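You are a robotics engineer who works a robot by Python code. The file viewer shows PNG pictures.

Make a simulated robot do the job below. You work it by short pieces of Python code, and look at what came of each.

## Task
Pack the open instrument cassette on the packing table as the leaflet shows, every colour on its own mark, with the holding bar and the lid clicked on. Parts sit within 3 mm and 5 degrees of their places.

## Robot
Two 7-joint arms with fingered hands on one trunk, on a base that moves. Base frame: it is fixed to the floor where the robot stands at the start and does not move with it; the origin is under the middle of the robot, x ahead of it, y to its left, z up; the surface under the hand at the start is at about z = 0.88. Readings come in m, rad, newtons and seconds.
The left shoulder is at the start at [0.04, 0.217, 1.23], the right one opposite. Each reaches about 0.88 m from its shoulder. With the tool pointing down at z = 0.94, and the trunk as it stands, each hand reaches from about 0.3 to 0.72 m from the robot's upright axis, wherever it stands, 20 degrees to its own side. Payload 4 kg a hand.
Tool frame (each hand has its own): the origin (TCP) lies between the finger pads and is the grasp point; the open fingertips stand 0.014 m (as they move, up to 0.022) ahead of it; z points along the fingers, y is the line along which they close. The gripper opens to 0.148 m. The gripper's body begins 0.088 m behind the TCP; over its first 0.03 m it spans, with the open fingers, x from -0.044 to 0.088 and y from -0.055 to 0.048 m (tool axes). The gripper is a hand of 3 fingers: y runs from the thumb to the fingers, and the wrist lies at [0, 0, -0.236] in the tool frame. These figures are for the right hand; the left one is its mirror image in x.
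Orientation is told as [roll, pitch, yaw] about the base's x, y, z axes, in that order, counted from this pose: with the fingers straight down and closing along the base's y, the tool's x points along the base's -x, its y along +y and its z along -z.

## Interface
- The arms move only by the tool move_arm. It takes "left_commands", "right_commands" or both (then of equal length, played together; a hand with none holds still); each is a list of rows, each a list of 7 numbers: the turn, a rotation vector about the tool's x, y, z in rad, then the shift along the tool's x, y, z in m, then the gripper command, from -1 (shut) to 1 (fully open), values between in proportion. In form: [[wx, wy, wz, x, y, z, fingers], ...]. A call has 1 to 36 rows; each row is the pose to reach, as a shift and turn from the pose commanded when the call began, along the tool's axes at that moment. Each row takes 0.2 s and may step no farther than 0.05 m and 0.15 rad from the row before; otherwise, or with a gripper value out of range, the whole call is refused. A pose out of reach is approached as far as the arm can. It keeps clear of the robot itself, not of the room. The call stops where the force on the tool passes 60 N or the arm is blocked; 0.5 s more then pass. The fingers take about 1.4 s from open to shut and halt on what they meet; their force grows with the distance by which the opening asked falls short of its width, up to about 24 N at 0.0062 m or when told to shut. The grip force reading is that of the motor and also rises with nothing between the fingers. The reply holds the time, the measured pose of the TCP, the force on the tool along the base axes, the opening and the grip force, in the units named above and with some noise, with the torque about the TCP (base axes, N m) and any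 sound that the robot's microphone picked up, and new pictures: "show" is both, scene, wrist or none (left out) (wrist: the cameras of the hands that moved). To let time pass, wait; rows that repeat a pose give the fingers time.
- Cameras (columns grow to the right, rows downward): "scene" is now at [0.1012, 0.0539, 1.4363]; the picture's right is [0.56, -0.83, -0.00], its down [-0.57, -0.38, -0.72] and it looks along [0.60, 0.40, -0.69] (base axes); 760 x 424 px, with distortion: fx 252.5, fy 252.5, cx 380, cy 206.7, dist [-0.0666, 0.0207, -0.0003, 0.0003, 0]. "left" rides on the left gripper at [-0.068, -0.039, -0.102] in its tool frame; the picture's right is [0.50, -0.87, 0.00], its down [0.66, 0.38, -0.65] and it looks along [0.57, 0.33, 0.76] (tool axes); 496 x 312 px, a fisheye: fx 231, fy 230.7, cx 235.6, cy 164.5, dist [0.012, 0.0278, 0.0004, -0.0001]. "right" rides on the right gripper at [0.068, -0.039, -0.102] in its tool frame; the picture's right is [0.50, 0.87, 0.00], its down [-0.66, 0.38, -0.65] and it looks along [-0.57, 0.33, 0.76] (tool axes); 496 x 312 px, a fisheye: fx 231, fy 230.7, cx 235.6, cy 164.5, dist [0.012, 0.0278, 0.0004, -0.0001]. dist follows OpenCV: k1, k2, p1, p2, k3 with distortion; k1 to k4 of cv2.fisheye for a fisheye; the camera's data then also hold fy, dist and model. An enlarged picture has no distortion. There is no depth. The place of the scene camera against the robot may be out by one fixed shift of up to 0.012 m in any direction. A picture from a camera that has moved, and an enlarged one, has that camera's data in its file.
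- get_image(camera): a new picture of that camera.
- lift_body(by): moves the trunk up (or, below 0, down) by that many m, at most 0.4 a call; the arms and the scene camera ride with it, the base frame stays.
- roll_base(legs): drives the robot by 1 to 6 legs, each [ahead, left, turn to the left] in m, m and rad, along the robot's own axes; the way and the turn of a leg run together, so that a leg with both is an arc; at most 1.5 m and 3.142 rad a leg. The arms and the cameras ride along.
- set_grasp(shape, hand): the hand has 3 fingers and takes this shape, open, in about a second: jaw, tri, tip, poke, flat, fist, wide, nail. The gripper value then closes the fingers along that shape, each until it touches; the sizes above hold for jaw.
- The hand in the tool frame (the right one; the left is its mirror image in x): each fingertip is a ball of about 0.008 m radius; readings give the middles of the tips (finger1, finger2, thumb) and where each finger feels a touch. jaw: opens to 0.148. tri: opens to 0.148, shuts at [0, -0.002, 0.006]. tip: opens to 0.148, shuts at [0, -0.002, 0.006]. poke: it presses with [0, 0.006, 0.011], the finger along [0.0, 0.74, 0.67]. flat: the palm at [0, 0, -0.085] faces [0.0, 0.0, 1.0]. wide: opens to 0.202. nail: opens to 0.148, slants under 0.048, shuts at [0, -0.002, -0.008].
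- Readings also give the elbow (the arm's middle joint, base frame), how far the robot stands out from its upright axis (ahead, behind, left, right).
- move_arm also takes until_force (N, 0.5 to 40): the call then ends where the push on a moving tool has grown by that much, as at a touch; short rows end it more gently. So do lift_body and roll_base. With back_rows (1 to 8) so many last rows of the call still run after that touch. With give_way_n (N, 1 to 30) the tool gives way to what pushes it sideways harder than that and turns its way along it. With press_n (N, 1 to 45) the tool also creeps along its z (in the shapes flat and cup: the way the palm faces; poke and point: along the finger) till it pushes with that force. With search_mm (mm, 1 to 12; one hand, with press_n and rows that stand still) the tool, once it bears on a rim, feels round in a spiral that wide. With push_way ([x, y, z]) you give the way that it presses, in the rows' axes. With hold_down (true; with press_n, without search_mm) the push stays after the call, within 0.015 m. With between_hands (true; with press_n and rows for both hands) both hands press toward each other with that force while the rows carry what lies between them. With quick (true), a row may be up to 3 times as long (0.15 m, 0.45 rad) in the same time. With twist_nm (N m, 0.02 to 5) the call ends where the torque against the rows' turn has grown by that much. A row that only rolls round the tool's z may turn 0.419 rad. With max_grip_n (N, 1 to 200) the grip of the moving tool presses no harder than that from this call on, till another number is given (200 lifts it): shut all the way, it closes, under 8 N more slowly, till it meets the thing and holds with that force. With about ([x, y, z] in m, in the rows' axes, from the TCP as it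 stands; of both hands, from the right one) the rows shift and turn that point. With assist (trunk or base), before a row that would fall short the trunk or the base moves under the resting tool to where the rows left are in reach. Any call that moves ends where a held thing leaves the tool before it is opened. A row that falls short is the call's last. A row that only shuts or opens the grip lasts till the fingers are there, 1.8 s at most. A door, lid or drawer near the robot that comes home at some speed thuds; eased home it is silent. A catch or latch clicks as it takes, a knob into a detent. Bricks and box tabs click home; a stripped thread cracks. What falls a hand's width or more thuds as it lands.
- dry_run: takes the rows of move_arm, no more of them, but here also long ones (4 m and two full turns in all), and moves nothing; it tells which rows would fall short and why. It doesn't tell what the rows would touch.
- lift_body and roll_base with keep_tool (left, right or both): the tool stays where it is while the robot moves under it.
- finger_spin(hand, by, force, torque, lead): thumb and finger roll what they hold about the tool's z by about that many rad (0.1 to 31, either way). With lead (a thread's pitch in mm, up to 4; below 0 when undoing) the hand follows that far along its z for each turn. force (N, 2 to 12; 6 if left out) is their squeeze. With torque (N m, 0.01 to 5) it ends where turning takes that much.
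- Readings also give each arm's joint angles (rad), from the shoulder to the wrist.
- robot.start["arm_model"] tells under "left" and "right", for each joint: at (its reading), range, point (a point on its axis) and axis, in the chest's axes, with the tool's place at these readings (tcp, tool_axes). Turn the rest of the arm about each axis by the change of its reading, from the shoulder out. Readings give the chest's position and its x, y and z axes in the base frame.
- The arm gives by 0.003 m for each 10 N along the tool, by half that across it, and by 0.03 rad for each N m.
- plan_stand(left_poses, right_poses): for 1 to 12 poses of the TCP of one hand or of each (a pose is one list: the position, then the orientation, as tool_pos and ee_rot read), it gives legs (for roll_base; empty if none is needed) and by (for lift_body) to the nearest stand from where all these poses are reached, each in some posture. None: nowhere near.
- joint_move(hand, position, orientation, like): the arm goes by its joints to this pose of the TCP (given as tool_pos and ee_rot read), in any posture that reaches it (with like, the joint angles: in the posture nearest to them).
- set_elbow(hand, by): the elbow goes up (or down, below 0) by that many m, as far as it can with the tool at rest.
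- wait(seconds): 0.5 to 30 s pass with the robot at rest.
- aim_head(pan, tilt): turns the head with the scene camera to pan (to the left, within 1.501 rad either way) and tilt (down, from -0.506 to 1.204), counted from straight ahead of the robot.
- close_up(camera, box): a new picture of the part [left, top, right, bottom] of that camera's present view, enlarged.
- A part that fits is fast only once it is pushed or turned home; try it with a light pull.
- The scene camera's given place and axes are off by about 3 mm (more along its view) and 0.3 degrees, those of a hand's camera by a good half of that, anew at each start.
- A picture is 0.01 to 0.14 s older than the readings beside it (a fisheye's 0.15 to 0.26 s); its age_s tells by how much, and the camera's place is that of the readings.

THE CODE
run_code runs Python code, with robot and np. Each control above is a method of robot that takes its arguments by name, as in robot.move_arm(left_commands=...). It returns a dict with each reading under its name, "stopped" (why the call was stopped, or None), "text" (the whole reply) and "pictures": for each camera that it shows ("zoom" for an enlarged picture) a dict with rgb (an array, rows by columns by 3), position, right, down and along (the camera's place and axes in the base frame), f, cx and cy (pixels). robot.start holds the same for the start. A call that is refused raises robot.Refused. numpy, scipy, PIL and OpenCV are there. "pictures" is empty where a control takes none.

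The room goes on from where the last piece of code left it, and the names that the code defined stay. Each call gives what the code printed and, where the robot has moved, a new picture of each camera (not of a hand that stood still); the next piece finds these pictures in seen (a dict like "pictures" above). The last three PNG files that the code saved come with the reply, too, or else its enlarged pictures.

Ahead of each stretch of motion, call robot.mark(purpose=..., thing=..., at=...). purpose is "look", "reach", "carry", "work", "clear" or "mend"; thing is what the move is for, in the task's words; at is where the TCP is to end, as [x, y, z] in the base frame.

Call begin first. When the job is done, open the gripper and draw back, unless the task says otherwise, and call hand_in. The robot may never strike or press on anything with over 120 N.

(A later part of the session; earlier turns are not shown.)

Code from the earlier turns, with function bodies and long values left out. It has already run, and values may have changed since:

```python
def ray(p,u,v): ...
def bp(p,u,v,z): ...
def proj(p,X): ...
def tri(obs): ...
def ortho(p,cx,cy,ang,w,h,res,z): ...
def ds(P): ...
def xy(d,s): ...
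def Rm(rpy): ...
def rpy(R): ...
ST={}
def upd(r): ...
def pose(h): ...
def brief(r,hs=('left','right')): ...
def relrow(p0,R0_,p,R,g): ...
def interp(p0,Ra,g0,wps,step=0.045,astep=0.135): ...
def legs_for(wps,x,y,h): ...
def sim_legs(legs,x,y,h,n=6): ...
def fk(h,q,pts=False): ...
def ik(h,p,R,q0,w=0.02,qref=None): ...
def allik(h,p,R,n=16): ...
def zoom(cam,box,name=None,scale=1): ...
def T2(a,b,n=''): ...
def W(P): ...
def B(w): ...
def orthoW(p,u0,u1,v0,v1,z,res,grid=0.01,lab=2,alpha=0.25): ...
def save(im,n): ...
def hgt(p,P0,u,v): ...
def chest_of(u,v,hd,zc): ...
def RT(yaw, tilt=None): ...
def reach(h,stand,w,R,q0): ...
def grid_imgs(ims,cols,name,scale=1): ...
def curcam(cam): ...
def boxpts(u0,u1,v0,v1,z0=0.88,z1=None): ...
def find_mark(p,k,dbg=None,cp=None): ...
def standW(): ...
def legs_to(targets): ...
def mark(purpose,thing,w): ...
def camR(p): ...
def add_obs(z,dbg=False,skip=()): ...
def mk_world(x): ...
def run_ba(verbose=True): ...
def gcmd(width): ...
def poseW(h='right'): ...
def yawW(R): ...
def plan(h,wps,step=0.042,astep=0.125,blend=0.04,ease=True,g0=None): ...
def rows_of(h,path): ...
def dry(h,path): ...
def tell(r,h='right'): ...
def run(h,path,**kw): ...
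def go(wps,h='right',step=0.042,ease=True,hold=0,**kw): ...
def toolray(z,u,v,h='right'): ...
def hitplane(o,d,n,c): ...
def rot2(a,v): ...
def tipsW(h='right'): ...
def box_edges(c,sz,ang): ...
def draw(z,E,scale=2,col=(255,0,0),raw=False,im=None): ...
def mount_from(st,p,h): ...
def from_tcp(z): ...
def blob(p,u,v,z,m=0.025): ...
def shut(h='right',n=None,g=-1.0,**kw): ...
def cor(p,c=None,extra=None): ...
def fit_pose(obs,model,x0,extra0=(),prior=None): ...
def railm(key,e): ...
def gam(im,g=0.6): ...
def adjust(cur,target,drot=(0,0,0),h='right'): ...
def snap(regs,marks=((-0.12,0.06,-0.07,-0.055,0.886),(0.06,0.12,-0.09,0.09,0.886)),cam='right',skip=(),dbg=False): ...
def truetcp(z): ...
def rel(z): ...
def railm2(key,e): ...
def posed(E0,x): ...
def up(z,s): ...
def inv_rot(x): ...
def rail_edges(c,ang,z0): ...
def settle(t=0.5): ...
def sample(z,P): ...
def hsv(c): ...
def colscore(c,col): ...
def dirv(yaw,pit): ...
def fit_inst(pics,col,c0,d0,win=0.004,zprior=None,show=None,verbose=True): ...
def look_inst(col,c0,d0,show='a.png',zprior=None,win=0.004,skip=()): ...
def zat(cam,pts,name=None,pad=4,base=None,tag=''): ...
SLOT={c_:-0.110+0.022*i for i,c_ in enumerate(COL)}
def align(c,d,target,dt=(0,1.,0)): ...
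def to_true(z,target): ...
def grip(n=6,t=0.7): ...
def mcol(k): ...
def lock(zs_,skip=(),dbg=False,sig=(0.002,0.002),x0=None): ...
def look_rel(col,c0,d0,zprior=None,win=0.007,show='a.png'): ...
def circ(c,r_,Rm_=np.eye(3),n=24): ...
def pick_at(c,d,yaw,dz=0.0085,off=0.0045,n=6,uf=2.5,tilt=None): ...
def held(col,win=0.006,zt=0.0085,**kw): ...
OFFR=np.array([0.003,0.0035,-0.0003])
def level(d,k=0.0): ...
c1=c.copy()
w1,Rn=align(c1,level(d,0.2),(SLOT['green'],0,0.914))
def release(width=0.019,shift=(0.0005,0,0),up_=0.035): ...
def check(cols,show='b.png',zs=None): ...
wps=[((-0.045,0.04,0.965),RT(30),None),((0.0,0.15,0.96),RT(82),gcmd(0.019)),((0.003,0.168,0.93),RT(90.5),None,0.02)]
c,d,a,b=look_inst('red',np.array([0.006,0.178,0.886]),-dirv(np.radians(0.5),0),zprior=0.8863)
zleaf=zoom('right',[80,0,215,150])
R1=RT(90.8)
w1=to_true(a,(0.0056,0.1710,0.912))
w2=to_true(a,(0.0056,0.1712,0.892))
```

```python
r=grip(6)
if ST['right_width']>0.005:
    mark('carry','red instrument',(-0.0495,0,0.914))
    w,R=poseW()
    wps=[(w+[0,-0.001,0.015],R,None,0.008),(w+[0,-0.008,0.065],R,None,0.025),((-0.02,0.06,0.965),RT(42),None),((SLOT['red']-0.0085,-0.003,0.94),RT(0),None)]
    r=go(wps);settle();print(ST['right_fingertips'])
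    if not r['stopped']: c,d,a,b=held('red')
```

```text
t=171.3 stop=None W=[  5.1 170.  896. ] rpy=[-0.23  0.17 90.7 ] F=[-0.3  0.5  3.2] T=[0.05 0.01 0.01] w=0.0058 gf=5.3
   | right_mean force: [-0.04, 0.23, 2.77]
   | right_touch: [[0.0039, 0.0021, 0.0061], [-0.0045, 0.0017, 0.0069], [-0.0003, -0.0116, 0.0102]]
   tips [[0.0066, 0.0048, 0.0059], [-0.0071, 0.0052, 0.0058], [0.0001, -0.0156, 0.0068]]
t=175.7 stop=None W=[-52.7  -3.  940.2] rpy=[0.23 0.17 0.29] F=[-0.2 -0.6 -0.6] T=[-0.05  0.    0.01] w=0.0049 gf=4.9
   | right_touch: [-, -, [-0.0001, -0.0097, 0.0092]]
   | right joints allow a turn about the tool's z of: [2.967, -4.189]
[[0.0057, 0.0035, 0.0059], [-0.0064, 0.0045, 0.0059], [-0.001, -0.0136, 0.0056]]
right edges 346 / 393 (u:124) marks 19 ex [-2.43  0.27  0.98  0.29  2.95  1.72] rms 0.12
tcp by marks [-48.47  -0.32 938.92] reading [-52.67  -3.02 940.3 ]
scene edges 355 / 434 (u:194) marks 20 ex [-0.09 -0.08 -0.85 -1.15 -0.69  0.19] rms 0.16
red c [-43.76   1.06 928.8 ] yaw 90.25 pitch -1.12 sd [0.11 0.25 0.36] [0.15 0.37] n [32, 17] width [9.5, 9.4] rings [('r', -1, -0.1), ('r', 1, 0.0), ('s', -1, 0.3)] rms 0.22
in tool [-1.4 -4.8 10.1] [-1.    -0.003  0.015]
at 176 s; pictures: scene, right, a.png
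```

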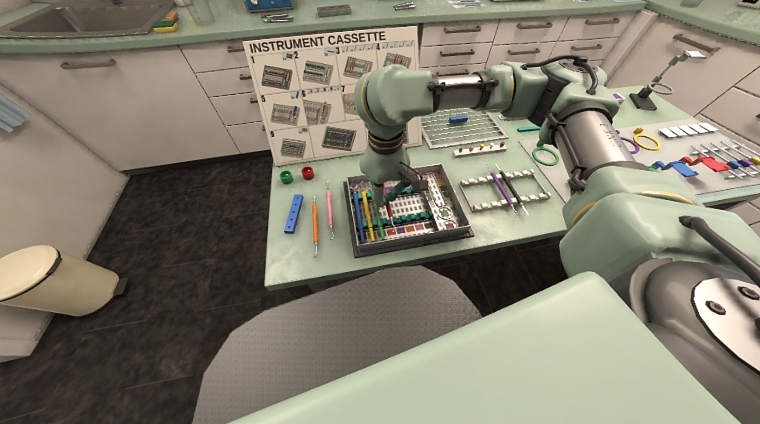

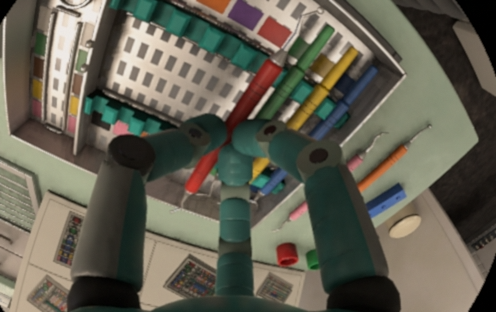

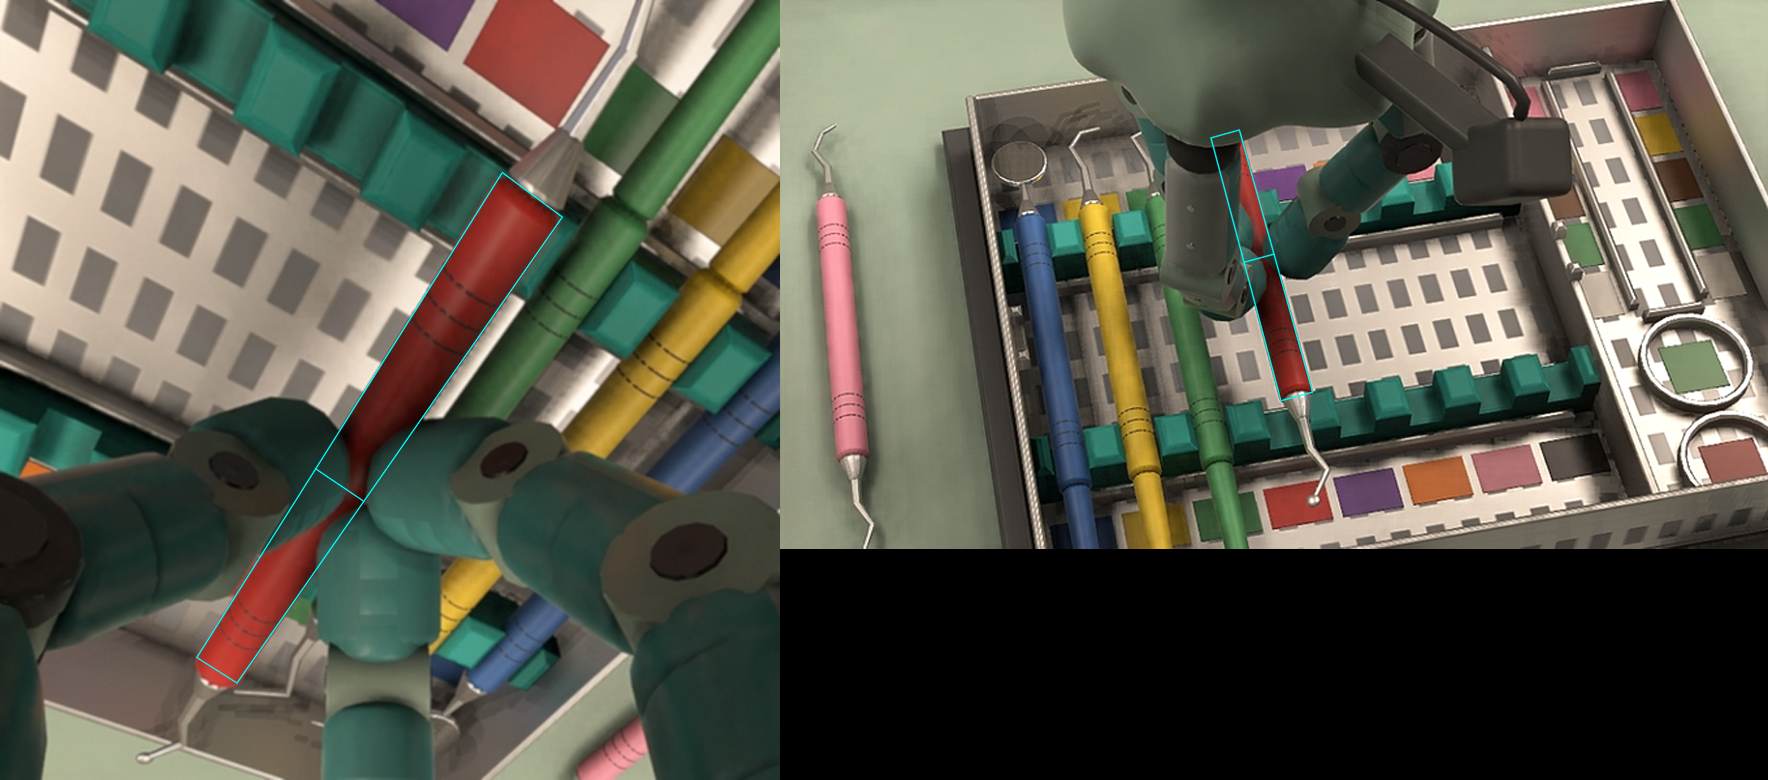

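```python
w1,Rn=align(c,level(d,0.3),(SLOT['red'],0,0.912));w2,_=align(c,level(d,0.3),(SLOT['red'],0,0.902))
r=go([(w1,Rn,None,0.006),(w2,Rn,None,0.003)],until_force=1.5);settle()
c,d,a,b=look_inst('red',np.array([SLOT['red'],0,0.903]),np.array([0,1.,0]))
if abs(c[0]-SLOT['red'])<0.0013 and abs(c[1])<0.0015 and c[2]<0.906:
    mark('clear','red instrument',(-0.049,0,0.945));release()
    mark('reach','purple instrument',(0.248,0,0.906))
    r=go([((-0.02,-0.003,0.958),RT(0),None),((0.21,-0.003,0.958),RT(0),gcmd(0.02)),((0.2445,-0.003,0.935),RT(0),None,0.02)]);settle()
    z=check(['green','red'])
    c,d,a=look_rel('purple',np.array([0.249,-0.003,0.899]),np.array([0,1.,0]),zprior=0.899,show='c.png')
```

```text
t=178.4 stop=None W=[-53.2  -3.1 911.7] rpy=[ 0.4  -0.23 -0.17] F=[-0.1 -0.3  0.4] T=[0.02 0.   0.01] w=0.0049 gf=5.4
   | right_touch: [-, -, [0.0, -0.0091, 0.0096]]
   | right joints allow a turn about the tool's z of: [2.618, -4.189]
right edges 346 / 420 (u:151) marks 20 ex [-2.83  0.76  0.93  0.33  3.25  2.83] rms 0.13
tcp by marks [-48.62  -0.71 911.62] reading [-53.3   -3.05 911.7 ]
scene edges 350 / 456 (u:199) marks 17 ex [-0.3  -0.33 -0.78 -1.51 -0.36 -0.01] rms 0.16
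red c [-44.01   0.6  901.41] yaw 90.21 pitch -0.52 sd [0.11 0.26 0.37] [0.15 0.38] n [32, 17] width [9.22, 9.15] rings [('r', -1, -0.1), ('r', 1, 0.0), ('s', -1, 0.2)] rms 0.32
t=180.4 stop=None W=[-51.1  -3.8 912.2] rpy=[ 0.4  -0.23 -0.17] F=[ 2.5 -0.   1.9] T=[ 0.01 -0.04  0.01] w=0.0197 gf=0.1
   | right_mean force: [-0.31, 1.26, 0.75]
   | right_touch: [[0.0179, 0.0155, 0.011], [-0.0166, 0.0147, 0.0113], -]
   | right joints allow a turn about the tool's z of: [2.618, -4.189]
   tips [[0.0147, 0.0069, 0.0057], [-0.0154, 0.0074, 0.0054], [0.0, -0.0178, 0.006]]
t=182.4 stop=None W=[-54.1  -5.  946.6] rpy=[ 0.4  -0.23 -0.17] F=[-0.2 -0.   0. ] T=[-0.   -0.01  0.02] w=0.0189 gf=0.0
   | right joints allow a turn about the tool's z of: [2.967, -4.189]
t=185.7 stop=None W=[245.2  -3.5 936. ] rpy=[-0.06 -0.11  0.4 ] F=[-0.4 -0.4 -0.5] T=[ 0.   -0.02 -0.02] w=0.0189 gf=0.1
   | right joints allow a turn about the tool's z of: [3.142, -2.793]
scene edges 435 / 553 (u:228) marks 22 ex [-0.64 -0.29 -0.69 -1.59  0.25 -0.28] rms 0.17
green c [-66.65  -0.14 899.99] yaw 89.99 pitch -0.02 sd [0.14 0.43 0.3 ] [0.32 0.17] n [40] width [9.1] rings [('s', -1, -0.3), ('s', 1, 0.3)] rms 0.29
red c [-44.46   1.4  899.99] yaw 89.88 pitch -0.01 sd [0.14 0.42 0.3 ] [0.27 0.17] n [42] width [9.65] rings [('s', -1, -0.2), ('s', 1, 0.3)] rms 0.21
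purple c [249.53  -3.9  899.  ] yaw 90.07 pitch 0.00 sd [0.11 0.22 0.3 ] [0.18 0.17] n [28] width [9.15] rings [('r', -1, 0.0)] rms 0.12
at 186 s; pictures: scene, right, a.png, b.png, c.png
```

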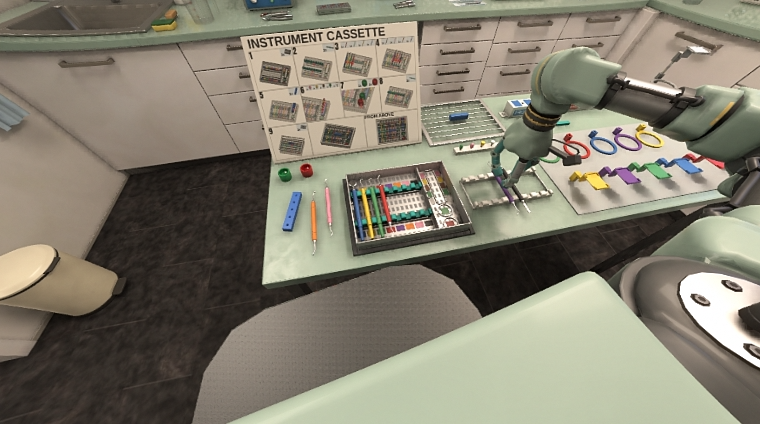

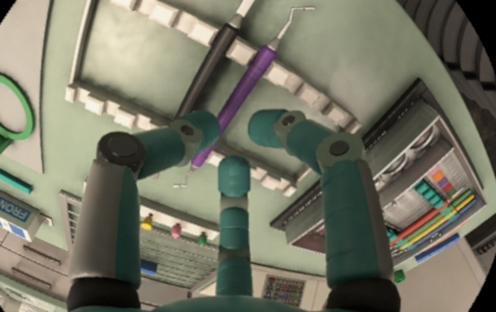

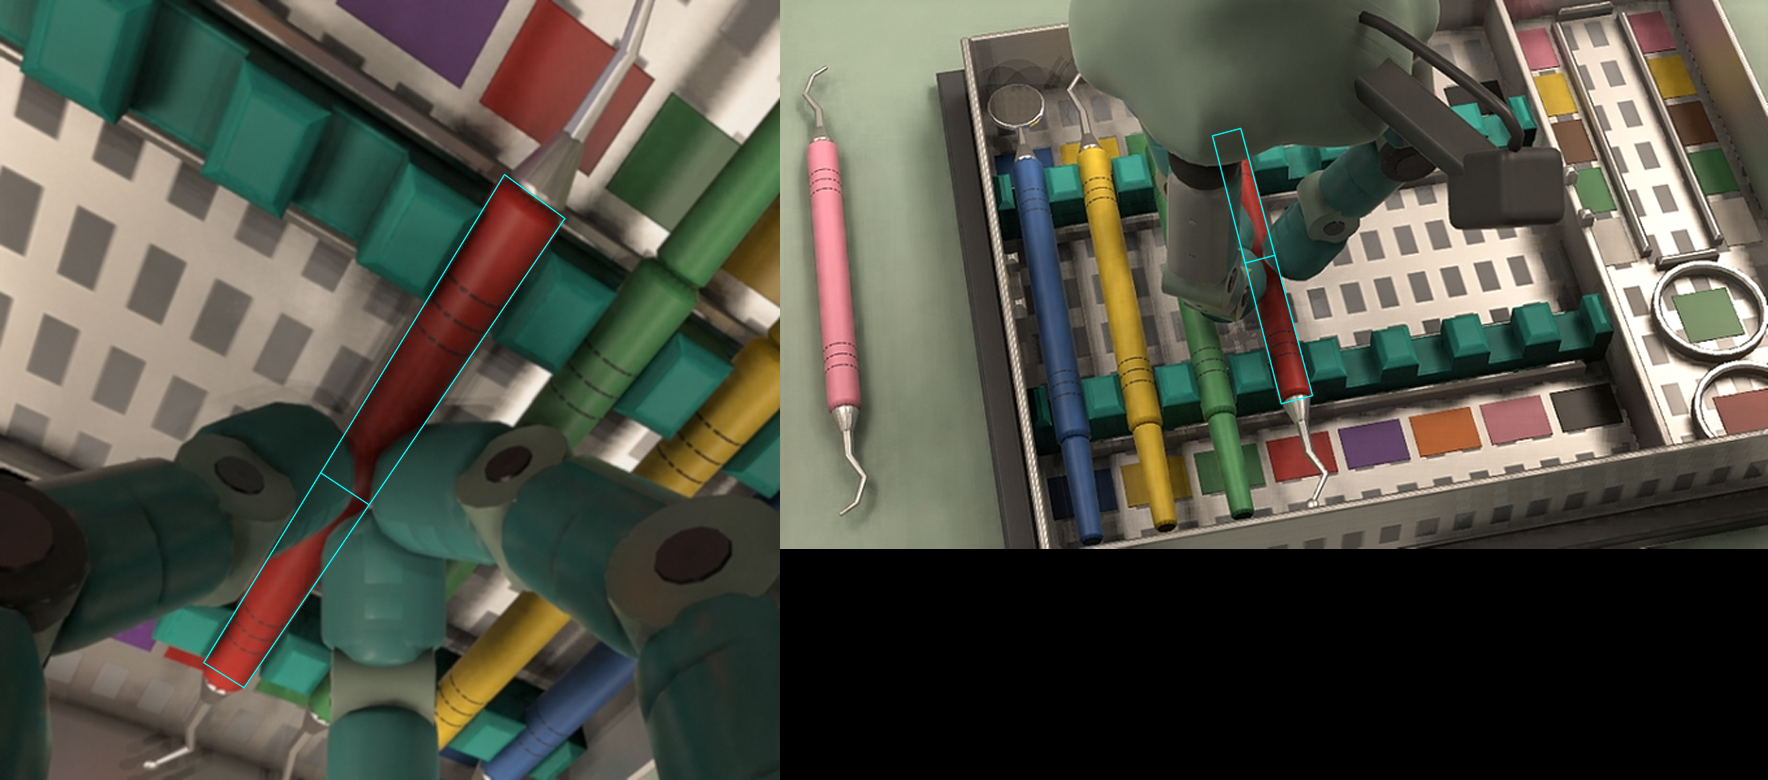

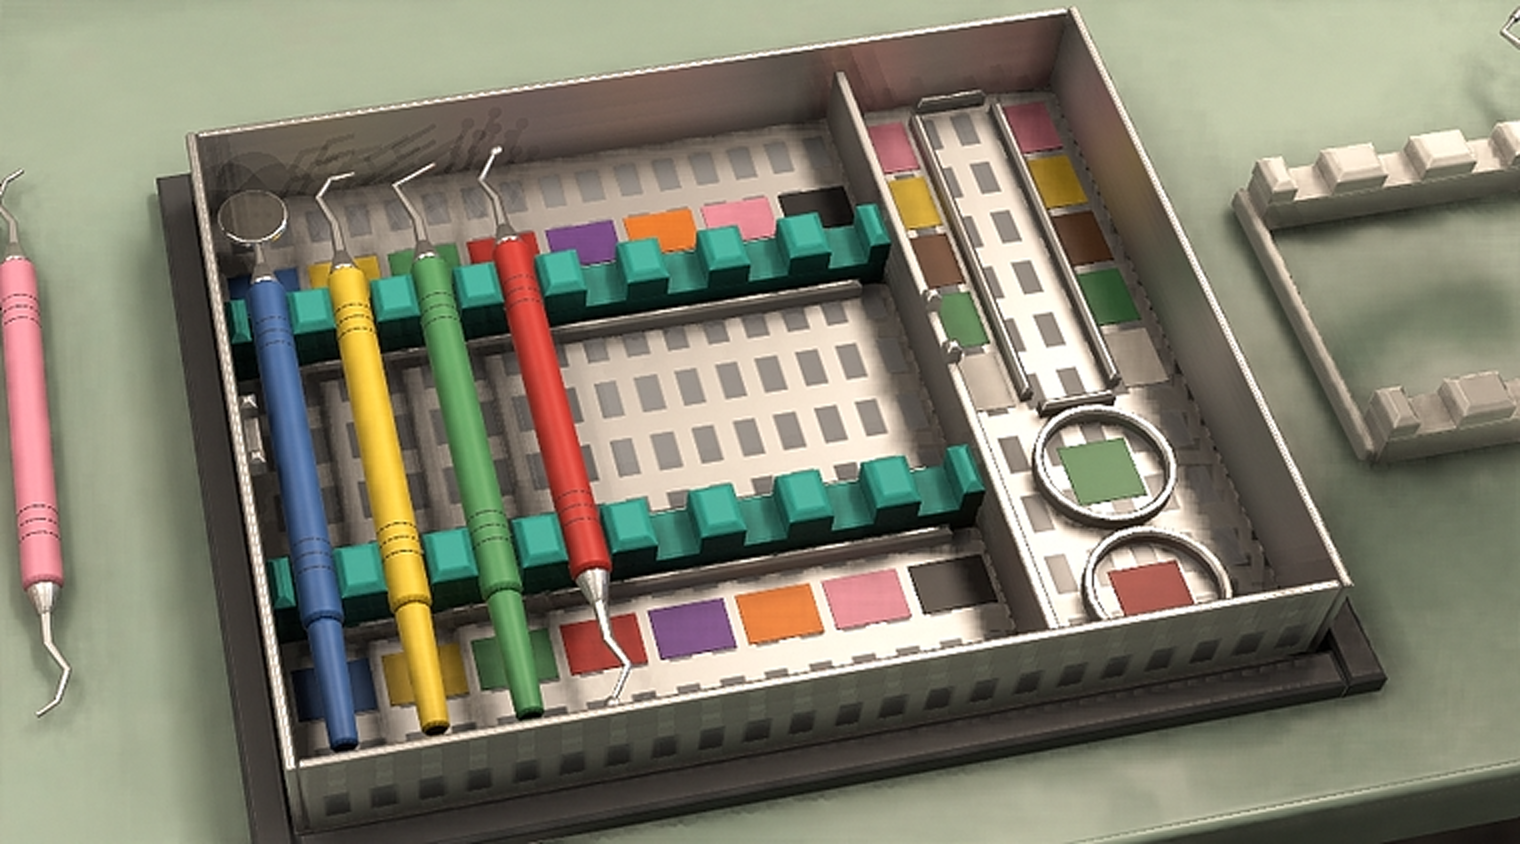

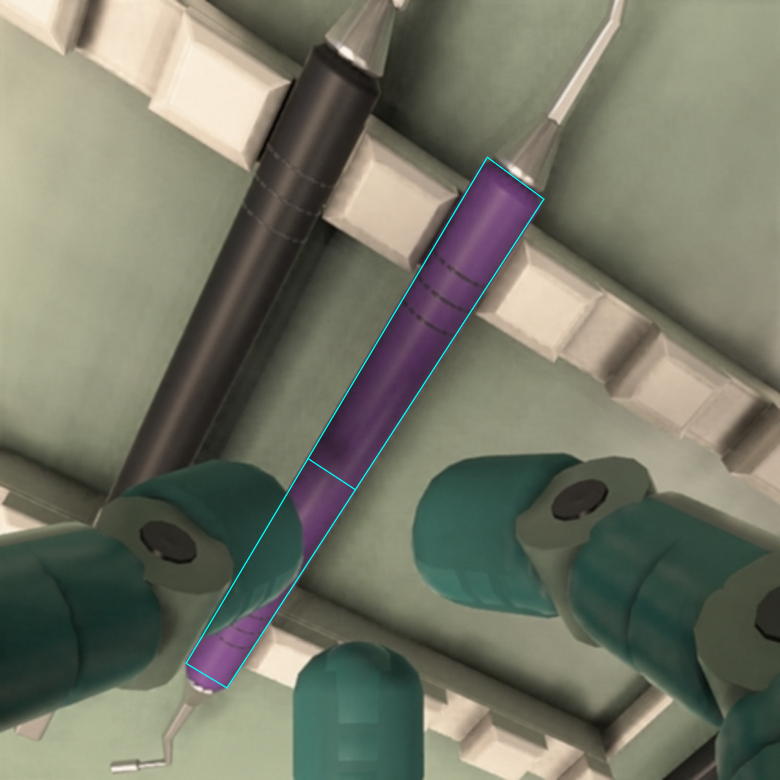

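```python
import inspect
print(poseW())
print(c,d)
r=robot.get_image(camera='right')
print(r['text'])
```

```text
(array([ 0.245 , -0.0035,  0.9359]), array([[ 0.9633,  0.2683, -0.0022],
       [ 0.2683, -0.9633,  0.0004],
       [-0.002 , -0.001 , -1.    ]]))
[ 0.2495 -0.0039  0.899 ] [-0.0012  1.      0.    ]
taken
at 186 s; pictures: none, as the robot has not moved
```

```python
c,d=look_rel('purple',c,d,zprior=0.899)
print(c,d)
r=robot.get_image(camera='right')
save(r['pictures']['right']['rgb'],'b.png') if 'save' in globals() else None
```

```text
purple c [249.53  -3.85 899.  ] yaw 90.08 pitch -0.00 sd [0.11 0.22 0.3 ] [0.17 0.17] n [29] width [9.15] rings [('r', -1, -0.0)] rms 0.12
Traceback (most recent call last):
  File "code79", line 2, in <module>
    c,d=look_rel('purple',c,d,zprior=0.899)
    ^^^
ValueError: too many values to unpack (expected 2)
at 186 s; pictures: a.png
```

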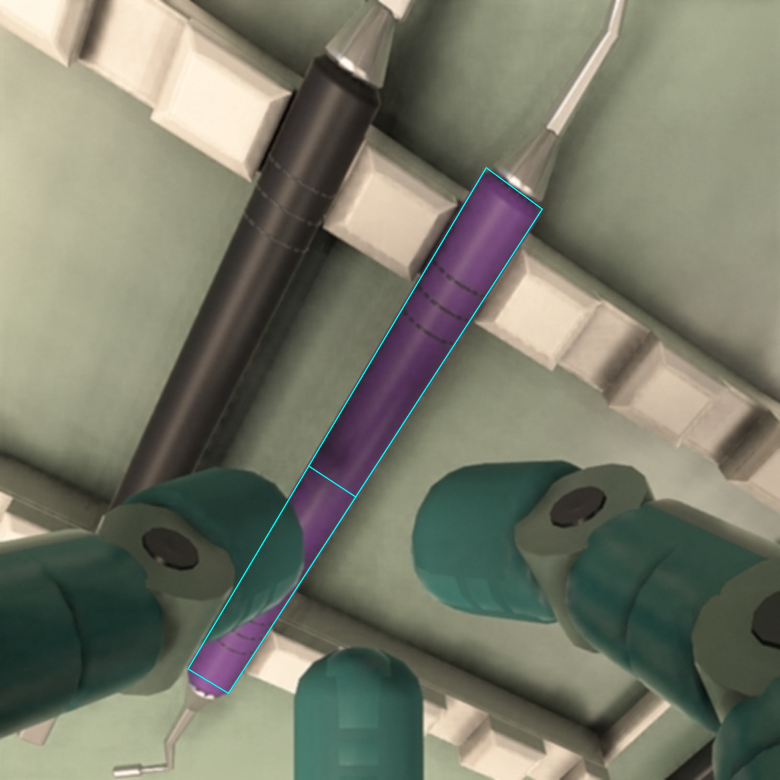

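```python
c=np.array([0.24953,-0.00385,0.899]);d=np.array([-0.0014,1,0.])
mark('reach','purple instrument',c+[-0.0047,0,0.0062])
r=pick_at(c,d,0,dz=0.0062,off=0.0047,n=7,uf=2.5)
z=rel(zat('right',boxpts(0.23,0.29,-0.06,0.06,0.89,0.91),'a.png'))
```

```text
t=188.1 stop=None W=[244.3  -2.6 906.2] rpy=[-0.11 -0.06 -0.11] F=[-0.1 -0.7  0.3] T=[0.01 0.02 0.01] w=0.0189 gf=0.1
   | right joints allow a turn about the tool's z of: [3.316, -2.793]
t=190.0 stop=None W=[244.3  -2.7 906.1] rpy=[-0.11 -0.06 -0.11] F=[-0.8  1.   0.5] T=[ 0.01 -0.02  0.02] w=0.0089 gf=7.4
   | right_mean force: [-0.2, -0.59, 0.36]
   | right_touch: [-, -, [0.0001, -0.0112, 0.0076]]
   tips [[0.0052, 0.0042, 0.0052], [-0.0052, 0.0042, 0.0053], [0.0003, -0.0165, 0.0057]]
at 190 s; pictures: scene, right, a.png
```

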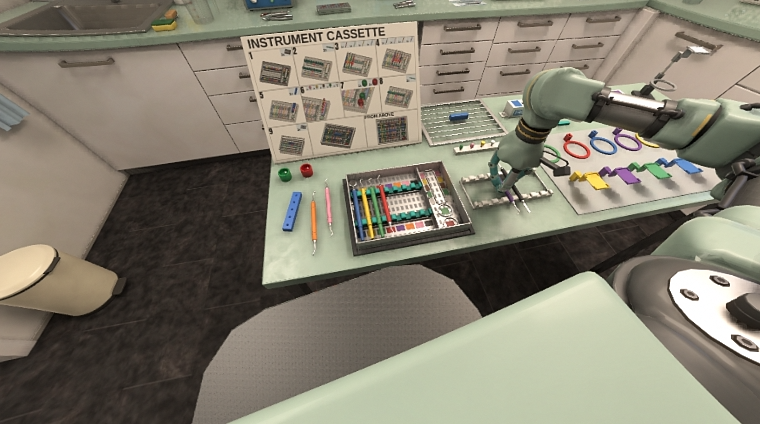

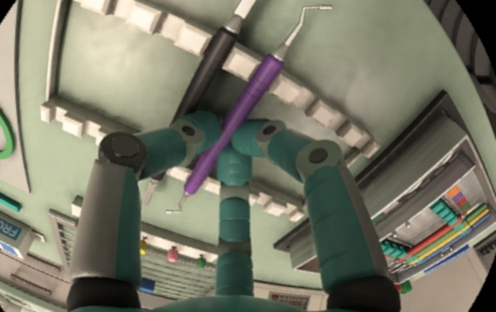

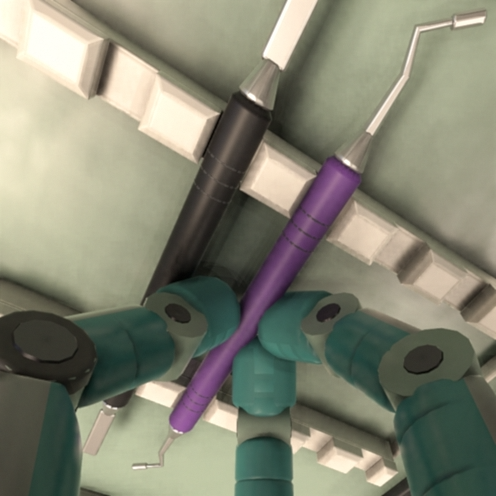

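```python
w,R=poseW()
mark('carry','purple instrument',np.array([SLOT['purple']-0.0085,-0.003,0.9065]))
r=go([(w+[0,0,0.02],R,None,0.008),(w+[-0.01,0,0.05],R,None,0.025),(np.array([SLOT['purple']+0.02,-0.003,0.955]),RT(0),None),(np.array([SLOT['purple']-0.0085,-0.003,0.935]),RT(0),None,0.025)])
settle()
c,d,a,b=held('purple',zt=0.007)
```

```text
t=193.8 stop=None W=[-28.8  -1.  934.4] rpy=[ 0.   -0.06 -0.11] F=[-0.2 -0.7 -0.7] T=[-0.03  0.02 -0.01] w=0.0088 gf=6.6
   | right_touch: [-, -, [-0.0003, -0.0111, 0.008]]
   | right joints allow a turn about the tool's z of: [2.967, -4.189]
right edges 391 / 424 (u:191) marks 16 ex [-1.99  1.62  1.04  3.84  3.01  1.08] rms 0.18
tcp by marks [-26.16   2.23 933.36] reading [-28.57  -1.26 934.2 ]
scene edges 342 / 403 (u:200) marks 20 ex [-0.49 -0.6  -0.66 -2.18 -0.08 -0.63] rms 0.17
purple c [-19.72   0.66 926.81] yaw 90.47 pitch -0.43 sd [0.12 0.25 0.38] [0.15 0.38] n [26, 12] width [9.15, 9.12] rings [('r', -1, -0.0), ('r', 1, 0.0), ('s', -1, -0.0)] rms 0.13
in tool [ 1.5 -6.4  6.6] [-1.     0.009  0.004]
at 194 s; pictures: scene, right, a.png
```

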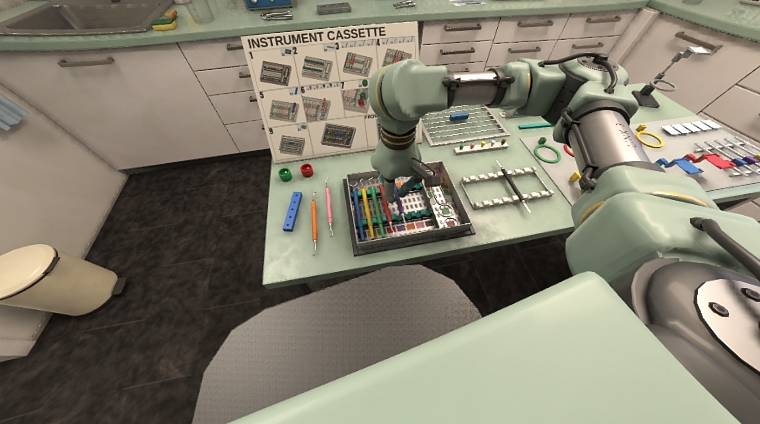

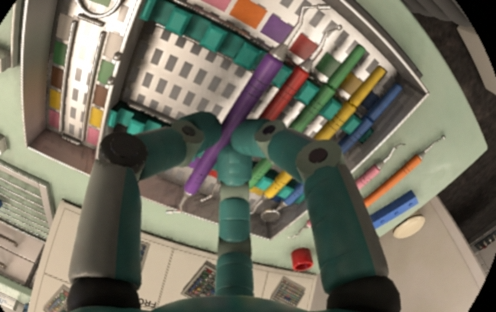

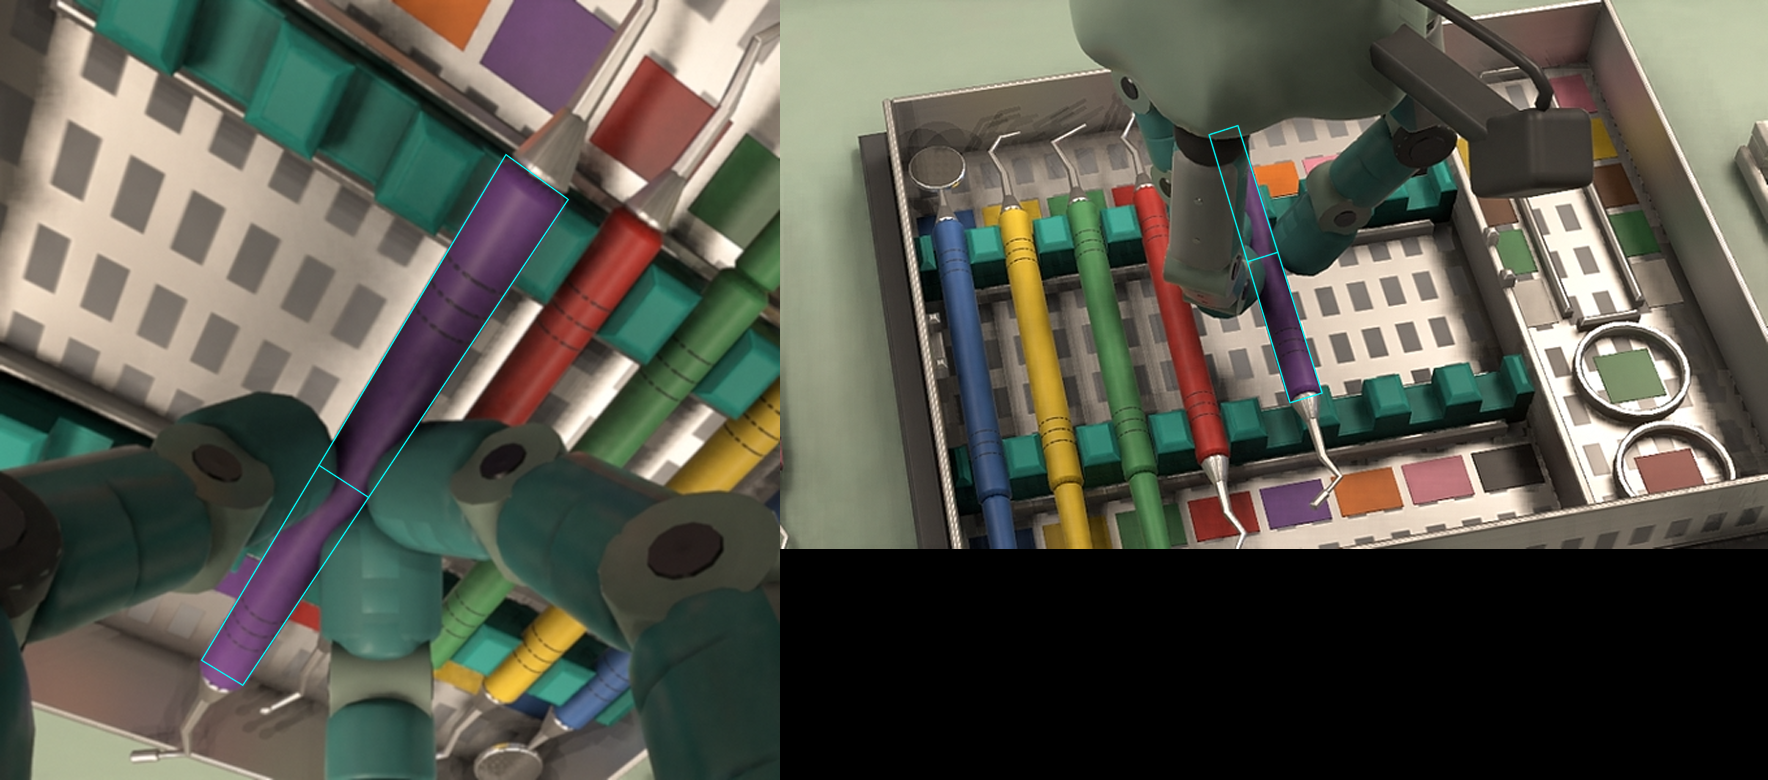

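```python
dl=level(d,0.3)
w1,R1=align(c,dl,[SLOT['purple'],0,0.913]);w2,R2=align(c,dl,[SLOT['purple'],0,0.9035])
print(w1,w2)
r=go([(w1,R1,None,0.012),(w2,R2,None,0.004)],until_force=1.5)
settle()
c,d,a,b=look_inst('purple',np.array([SLOT['purple'],0,0.9035]),np.array([0,1.,0]))
```

```text
[-0.0309 -0.0019  0.9204] [-0.0309 -0.0019  0.9109]
t=196.1 stop=None W=[-32.4  -2.1 908.7] rpy=[-0.11  0.   -0.63] F=[-0.1  0.   0. ] T=[-0.01 -0.01 -0.03] w=0.0088 gf=7.1
   | right_touch: [-, -, [-0.0007, -0.011, 0.0081]]
   | right joints allow a turn about the tool's z of: [2.618, -4.014]
right edges 307 / 375 (u:112) marks 18 ex [-1.79  1.6   1.98  4.5   2.12  0.35] rms 0.13
tcp by marks [-28.8    1.77 909.42] reading [-32.52  -2.05 908.7 ]
scene edges 348 / 432 (u:198) marks 18 ex [-0.33 -0.28 -0.73 -1.49 -0.33 -0.11] rms 0.17
purple c [-22.32   0.15 902.81] yaw 89.92 pitch -0.52 sd [0.11 0.26 0.39] [0.14 0.39] n [30, 12] width [9.1, 9.22] rings [('r', -1, -0.1), ('r', 1, 0.0), ('s', -1, 0.1)] rms 0.21
at 197 s; pictures: scene, right, a.png
```

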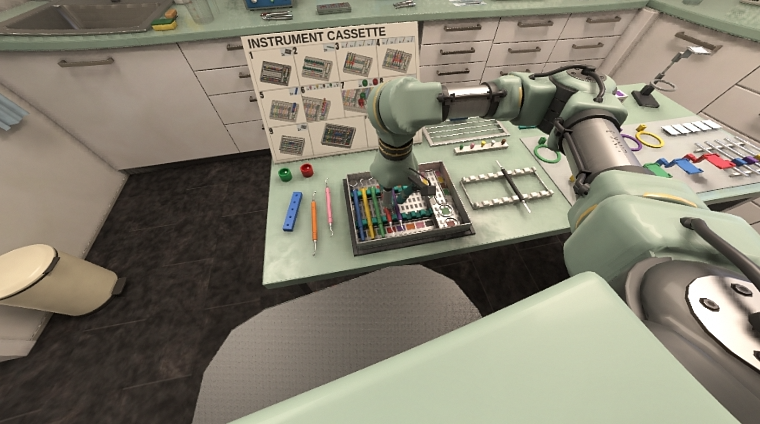

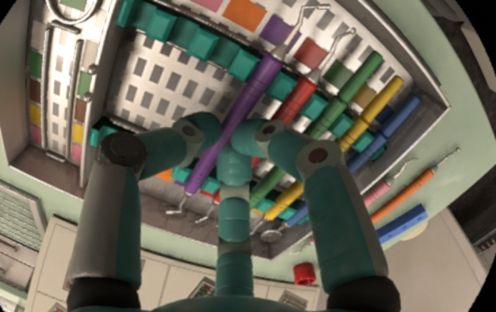

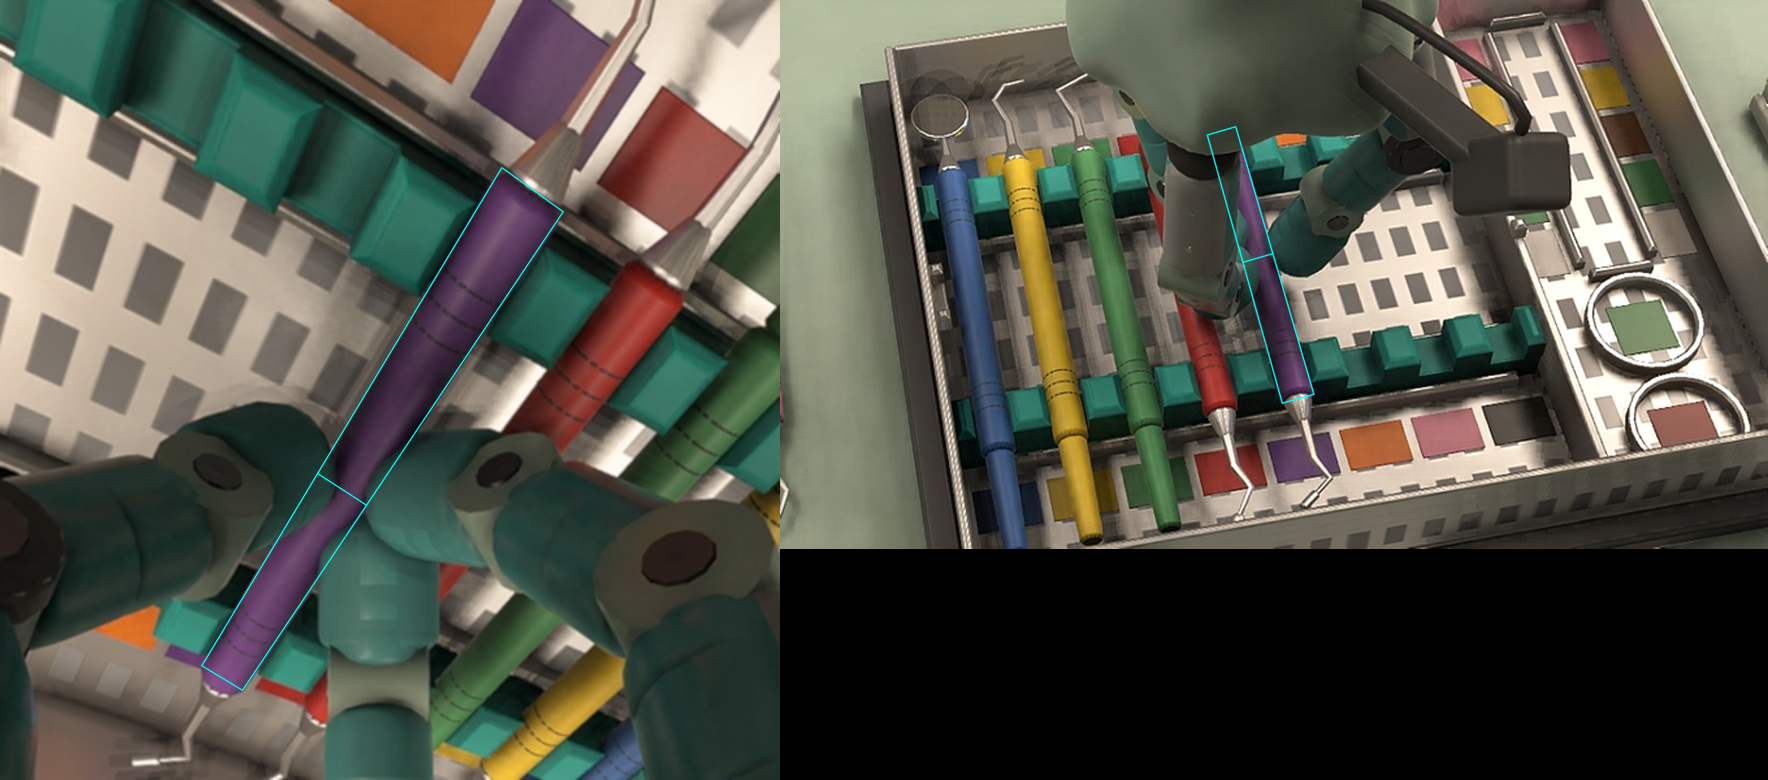

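```python
w,R=poseW()
mark('clear','purple instrument',w+[0.002,0,0.04])
r=go([(w+[0.0012,0,0.0005],R,gcmd(0.019))],ease=False)
r=go([(w+[0.0015,0,0.012],R,None,0.006),(w+[0.0015,0,0.04],R,None,0.02)])
z=check(['purple','red'])
zo,=snap([(-0.30,-0.15,-0.10,0.17,0.886)],marks=((-0.12,0.12,-0.09,0.09,0.886),),cam='scene')
save(up(zo,2),'a.png')
```

```text
t=197.3 stop=None W=[-31.4  -2.5 911.3] rpy=[-0.11 -0.06 -0.63] F=[2.6 0.  2.3] T=[-0.01 -0.02  0.01] w=0.0180 gf=0.1
   | right_touch: [[0.0146, 0.0126, 0.0098], [-0.0145, 0.0129, 0.0102], -]
   | right joints allow a turn about the tool's z of: [2.618, -4.014]
t=198.9 stop=None W=[-30.9  -0.6 948.3] rpy=[-0.11  0.   -0.63] F=[ 0.2 -0.4 -0.6] T=[-0.01 -0.02  0.02] w=0.0197 gf=0.1
   | right joints allow a turn about the tool's z of: [2.967, -4.189]
scene edges 332 / 416 (u:190) marks 19 ex [-0.27  0.35 -0.82 -0.46 -0.37 -0.14] rms 0.16
purple c [-22.5   -0.01 900.  ] yaw 90.67 pitch -0.00 sd [0.31 0.51 0.3 ] [0.62 0.17] n [26] width [9.12] rings [('s', -1, 0.0)] rms 0.11
red c [-44.82   1.49 900.  ] yaw 90.27 pitch -0.00 sd [0.29 0.52 0.3 ] [0.59 0.17] n [27] width [9.5] rings [('s', -1, -0.0)] rms 0.17
scene edges 332 / 416 (u:190) marks 19 ex [-0.27  0.36 -0.8  -0.43 -0.37 -0.09] rms 0.16
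at 199 s; pictures: scene, right, b.png, a.png
```

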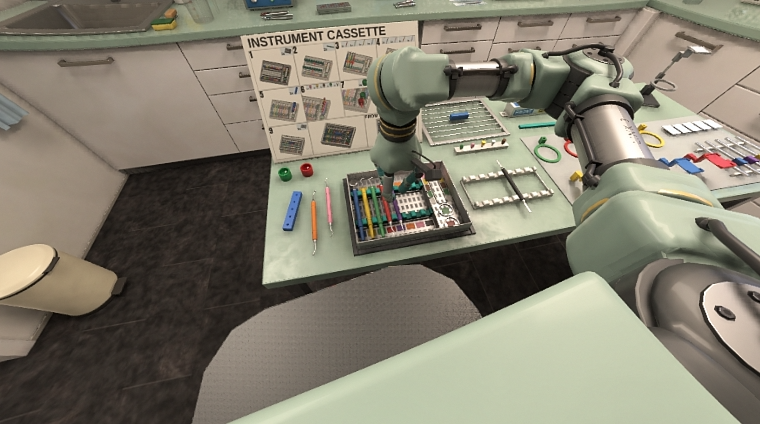

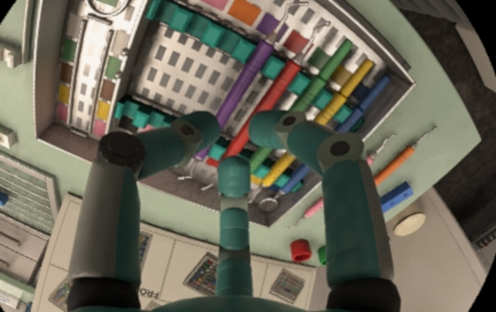

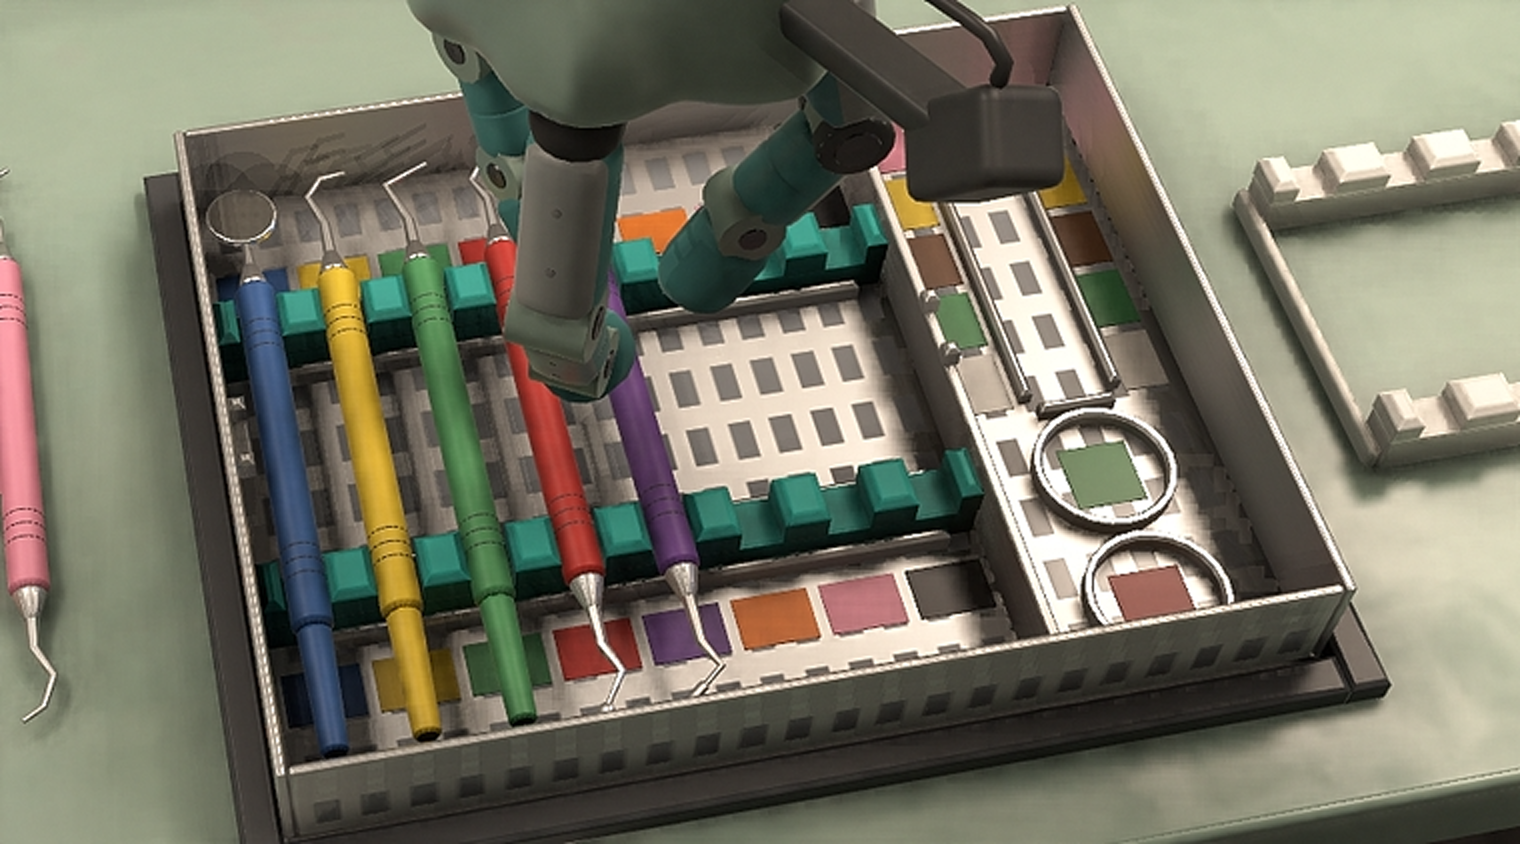

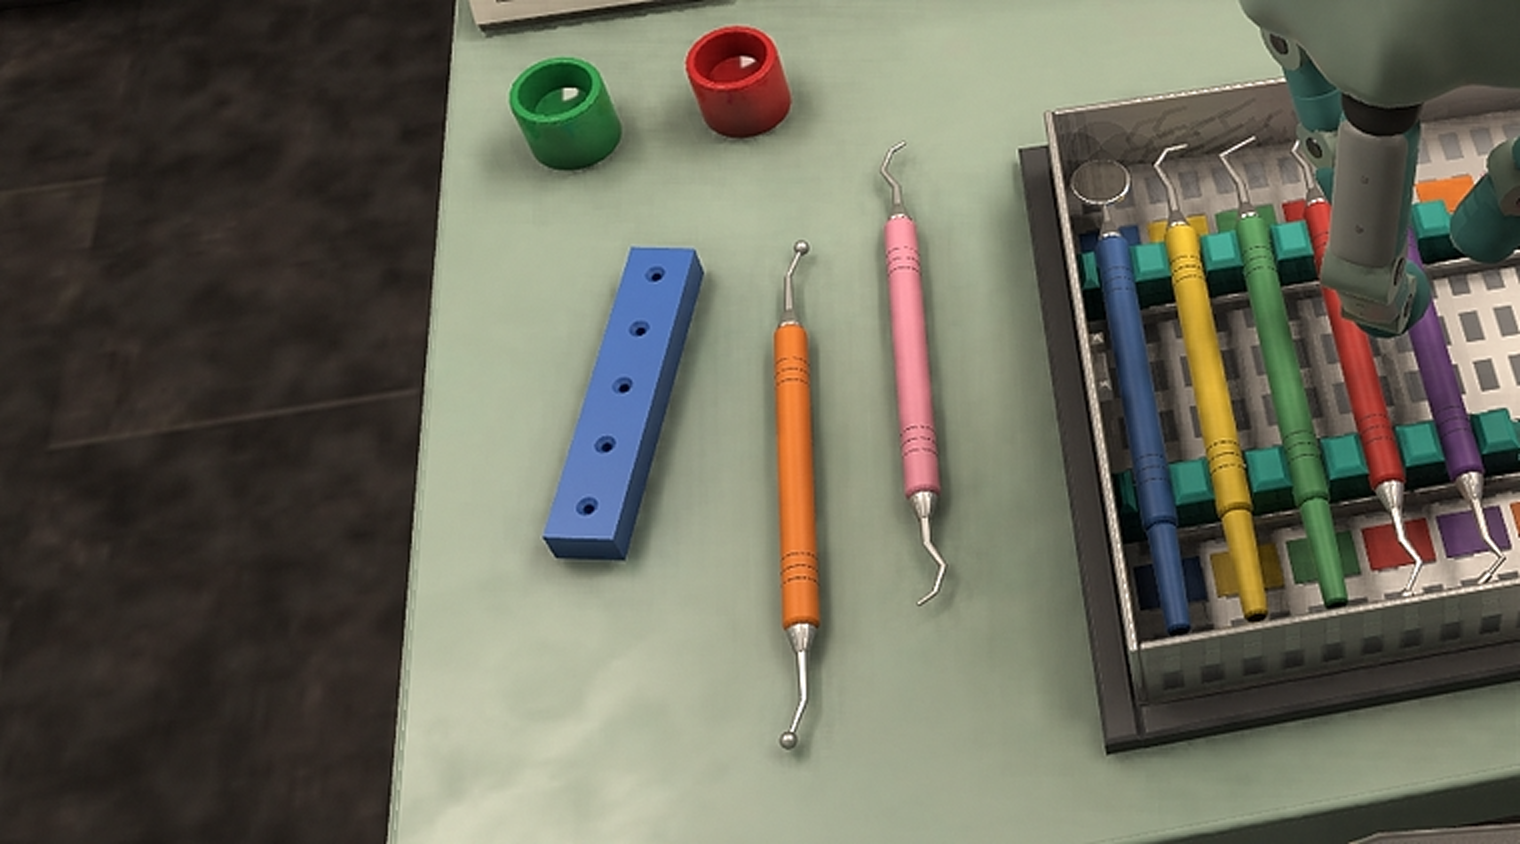

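```python
co,do=fit_inst([zo],'orange',np.array([-0.2133,-0.004,0.886]),np.array([0,1.,0]),zprior=0.8858,win=0.008)
cp,dp=fit_inst([zo],'pink',np.array([-0.1769,0.0324,0.886]),np.array([0,1.,0]),zprior=0.8858,win=0.008)
yaw=np.degrees(np.arctan2(do[1],do[0]))-90
t=co-OFFR+[-0.0045,0,0];t[2]=0.925
path=plan('right',[(np.array([-0.12,-0.005,0.955]),RT(yaw/2),gcmd(0.024)),(t+[0.01,0,0.02],RT(yaw),gcmd(0.024)),(t,RT(yaw),None,0.02)])
print(dry('right',path))
```

```text
orange c [-211.98   -4.09  885.79] yaw 89.36 pitch -0.02 sd [0.13 0.42 0.3 ] [0.23 0.17] n [50] width [10.15] rings [('s', -1, -0.3), ('s', 1, 0.3)] rms 0.04
pink c [-175.66   32.44  885.79] yaw 89.57 pitch -0.01 sd [0.12 0.43 0.3 ] [0.23 0.17] n [50] width [9.8] rings [('s', -1, -0.2), ('s', 1, 0.3)] rms 0.03
8 rows; every row is in reach
right 
None
at 199 s; pictures: scene
```

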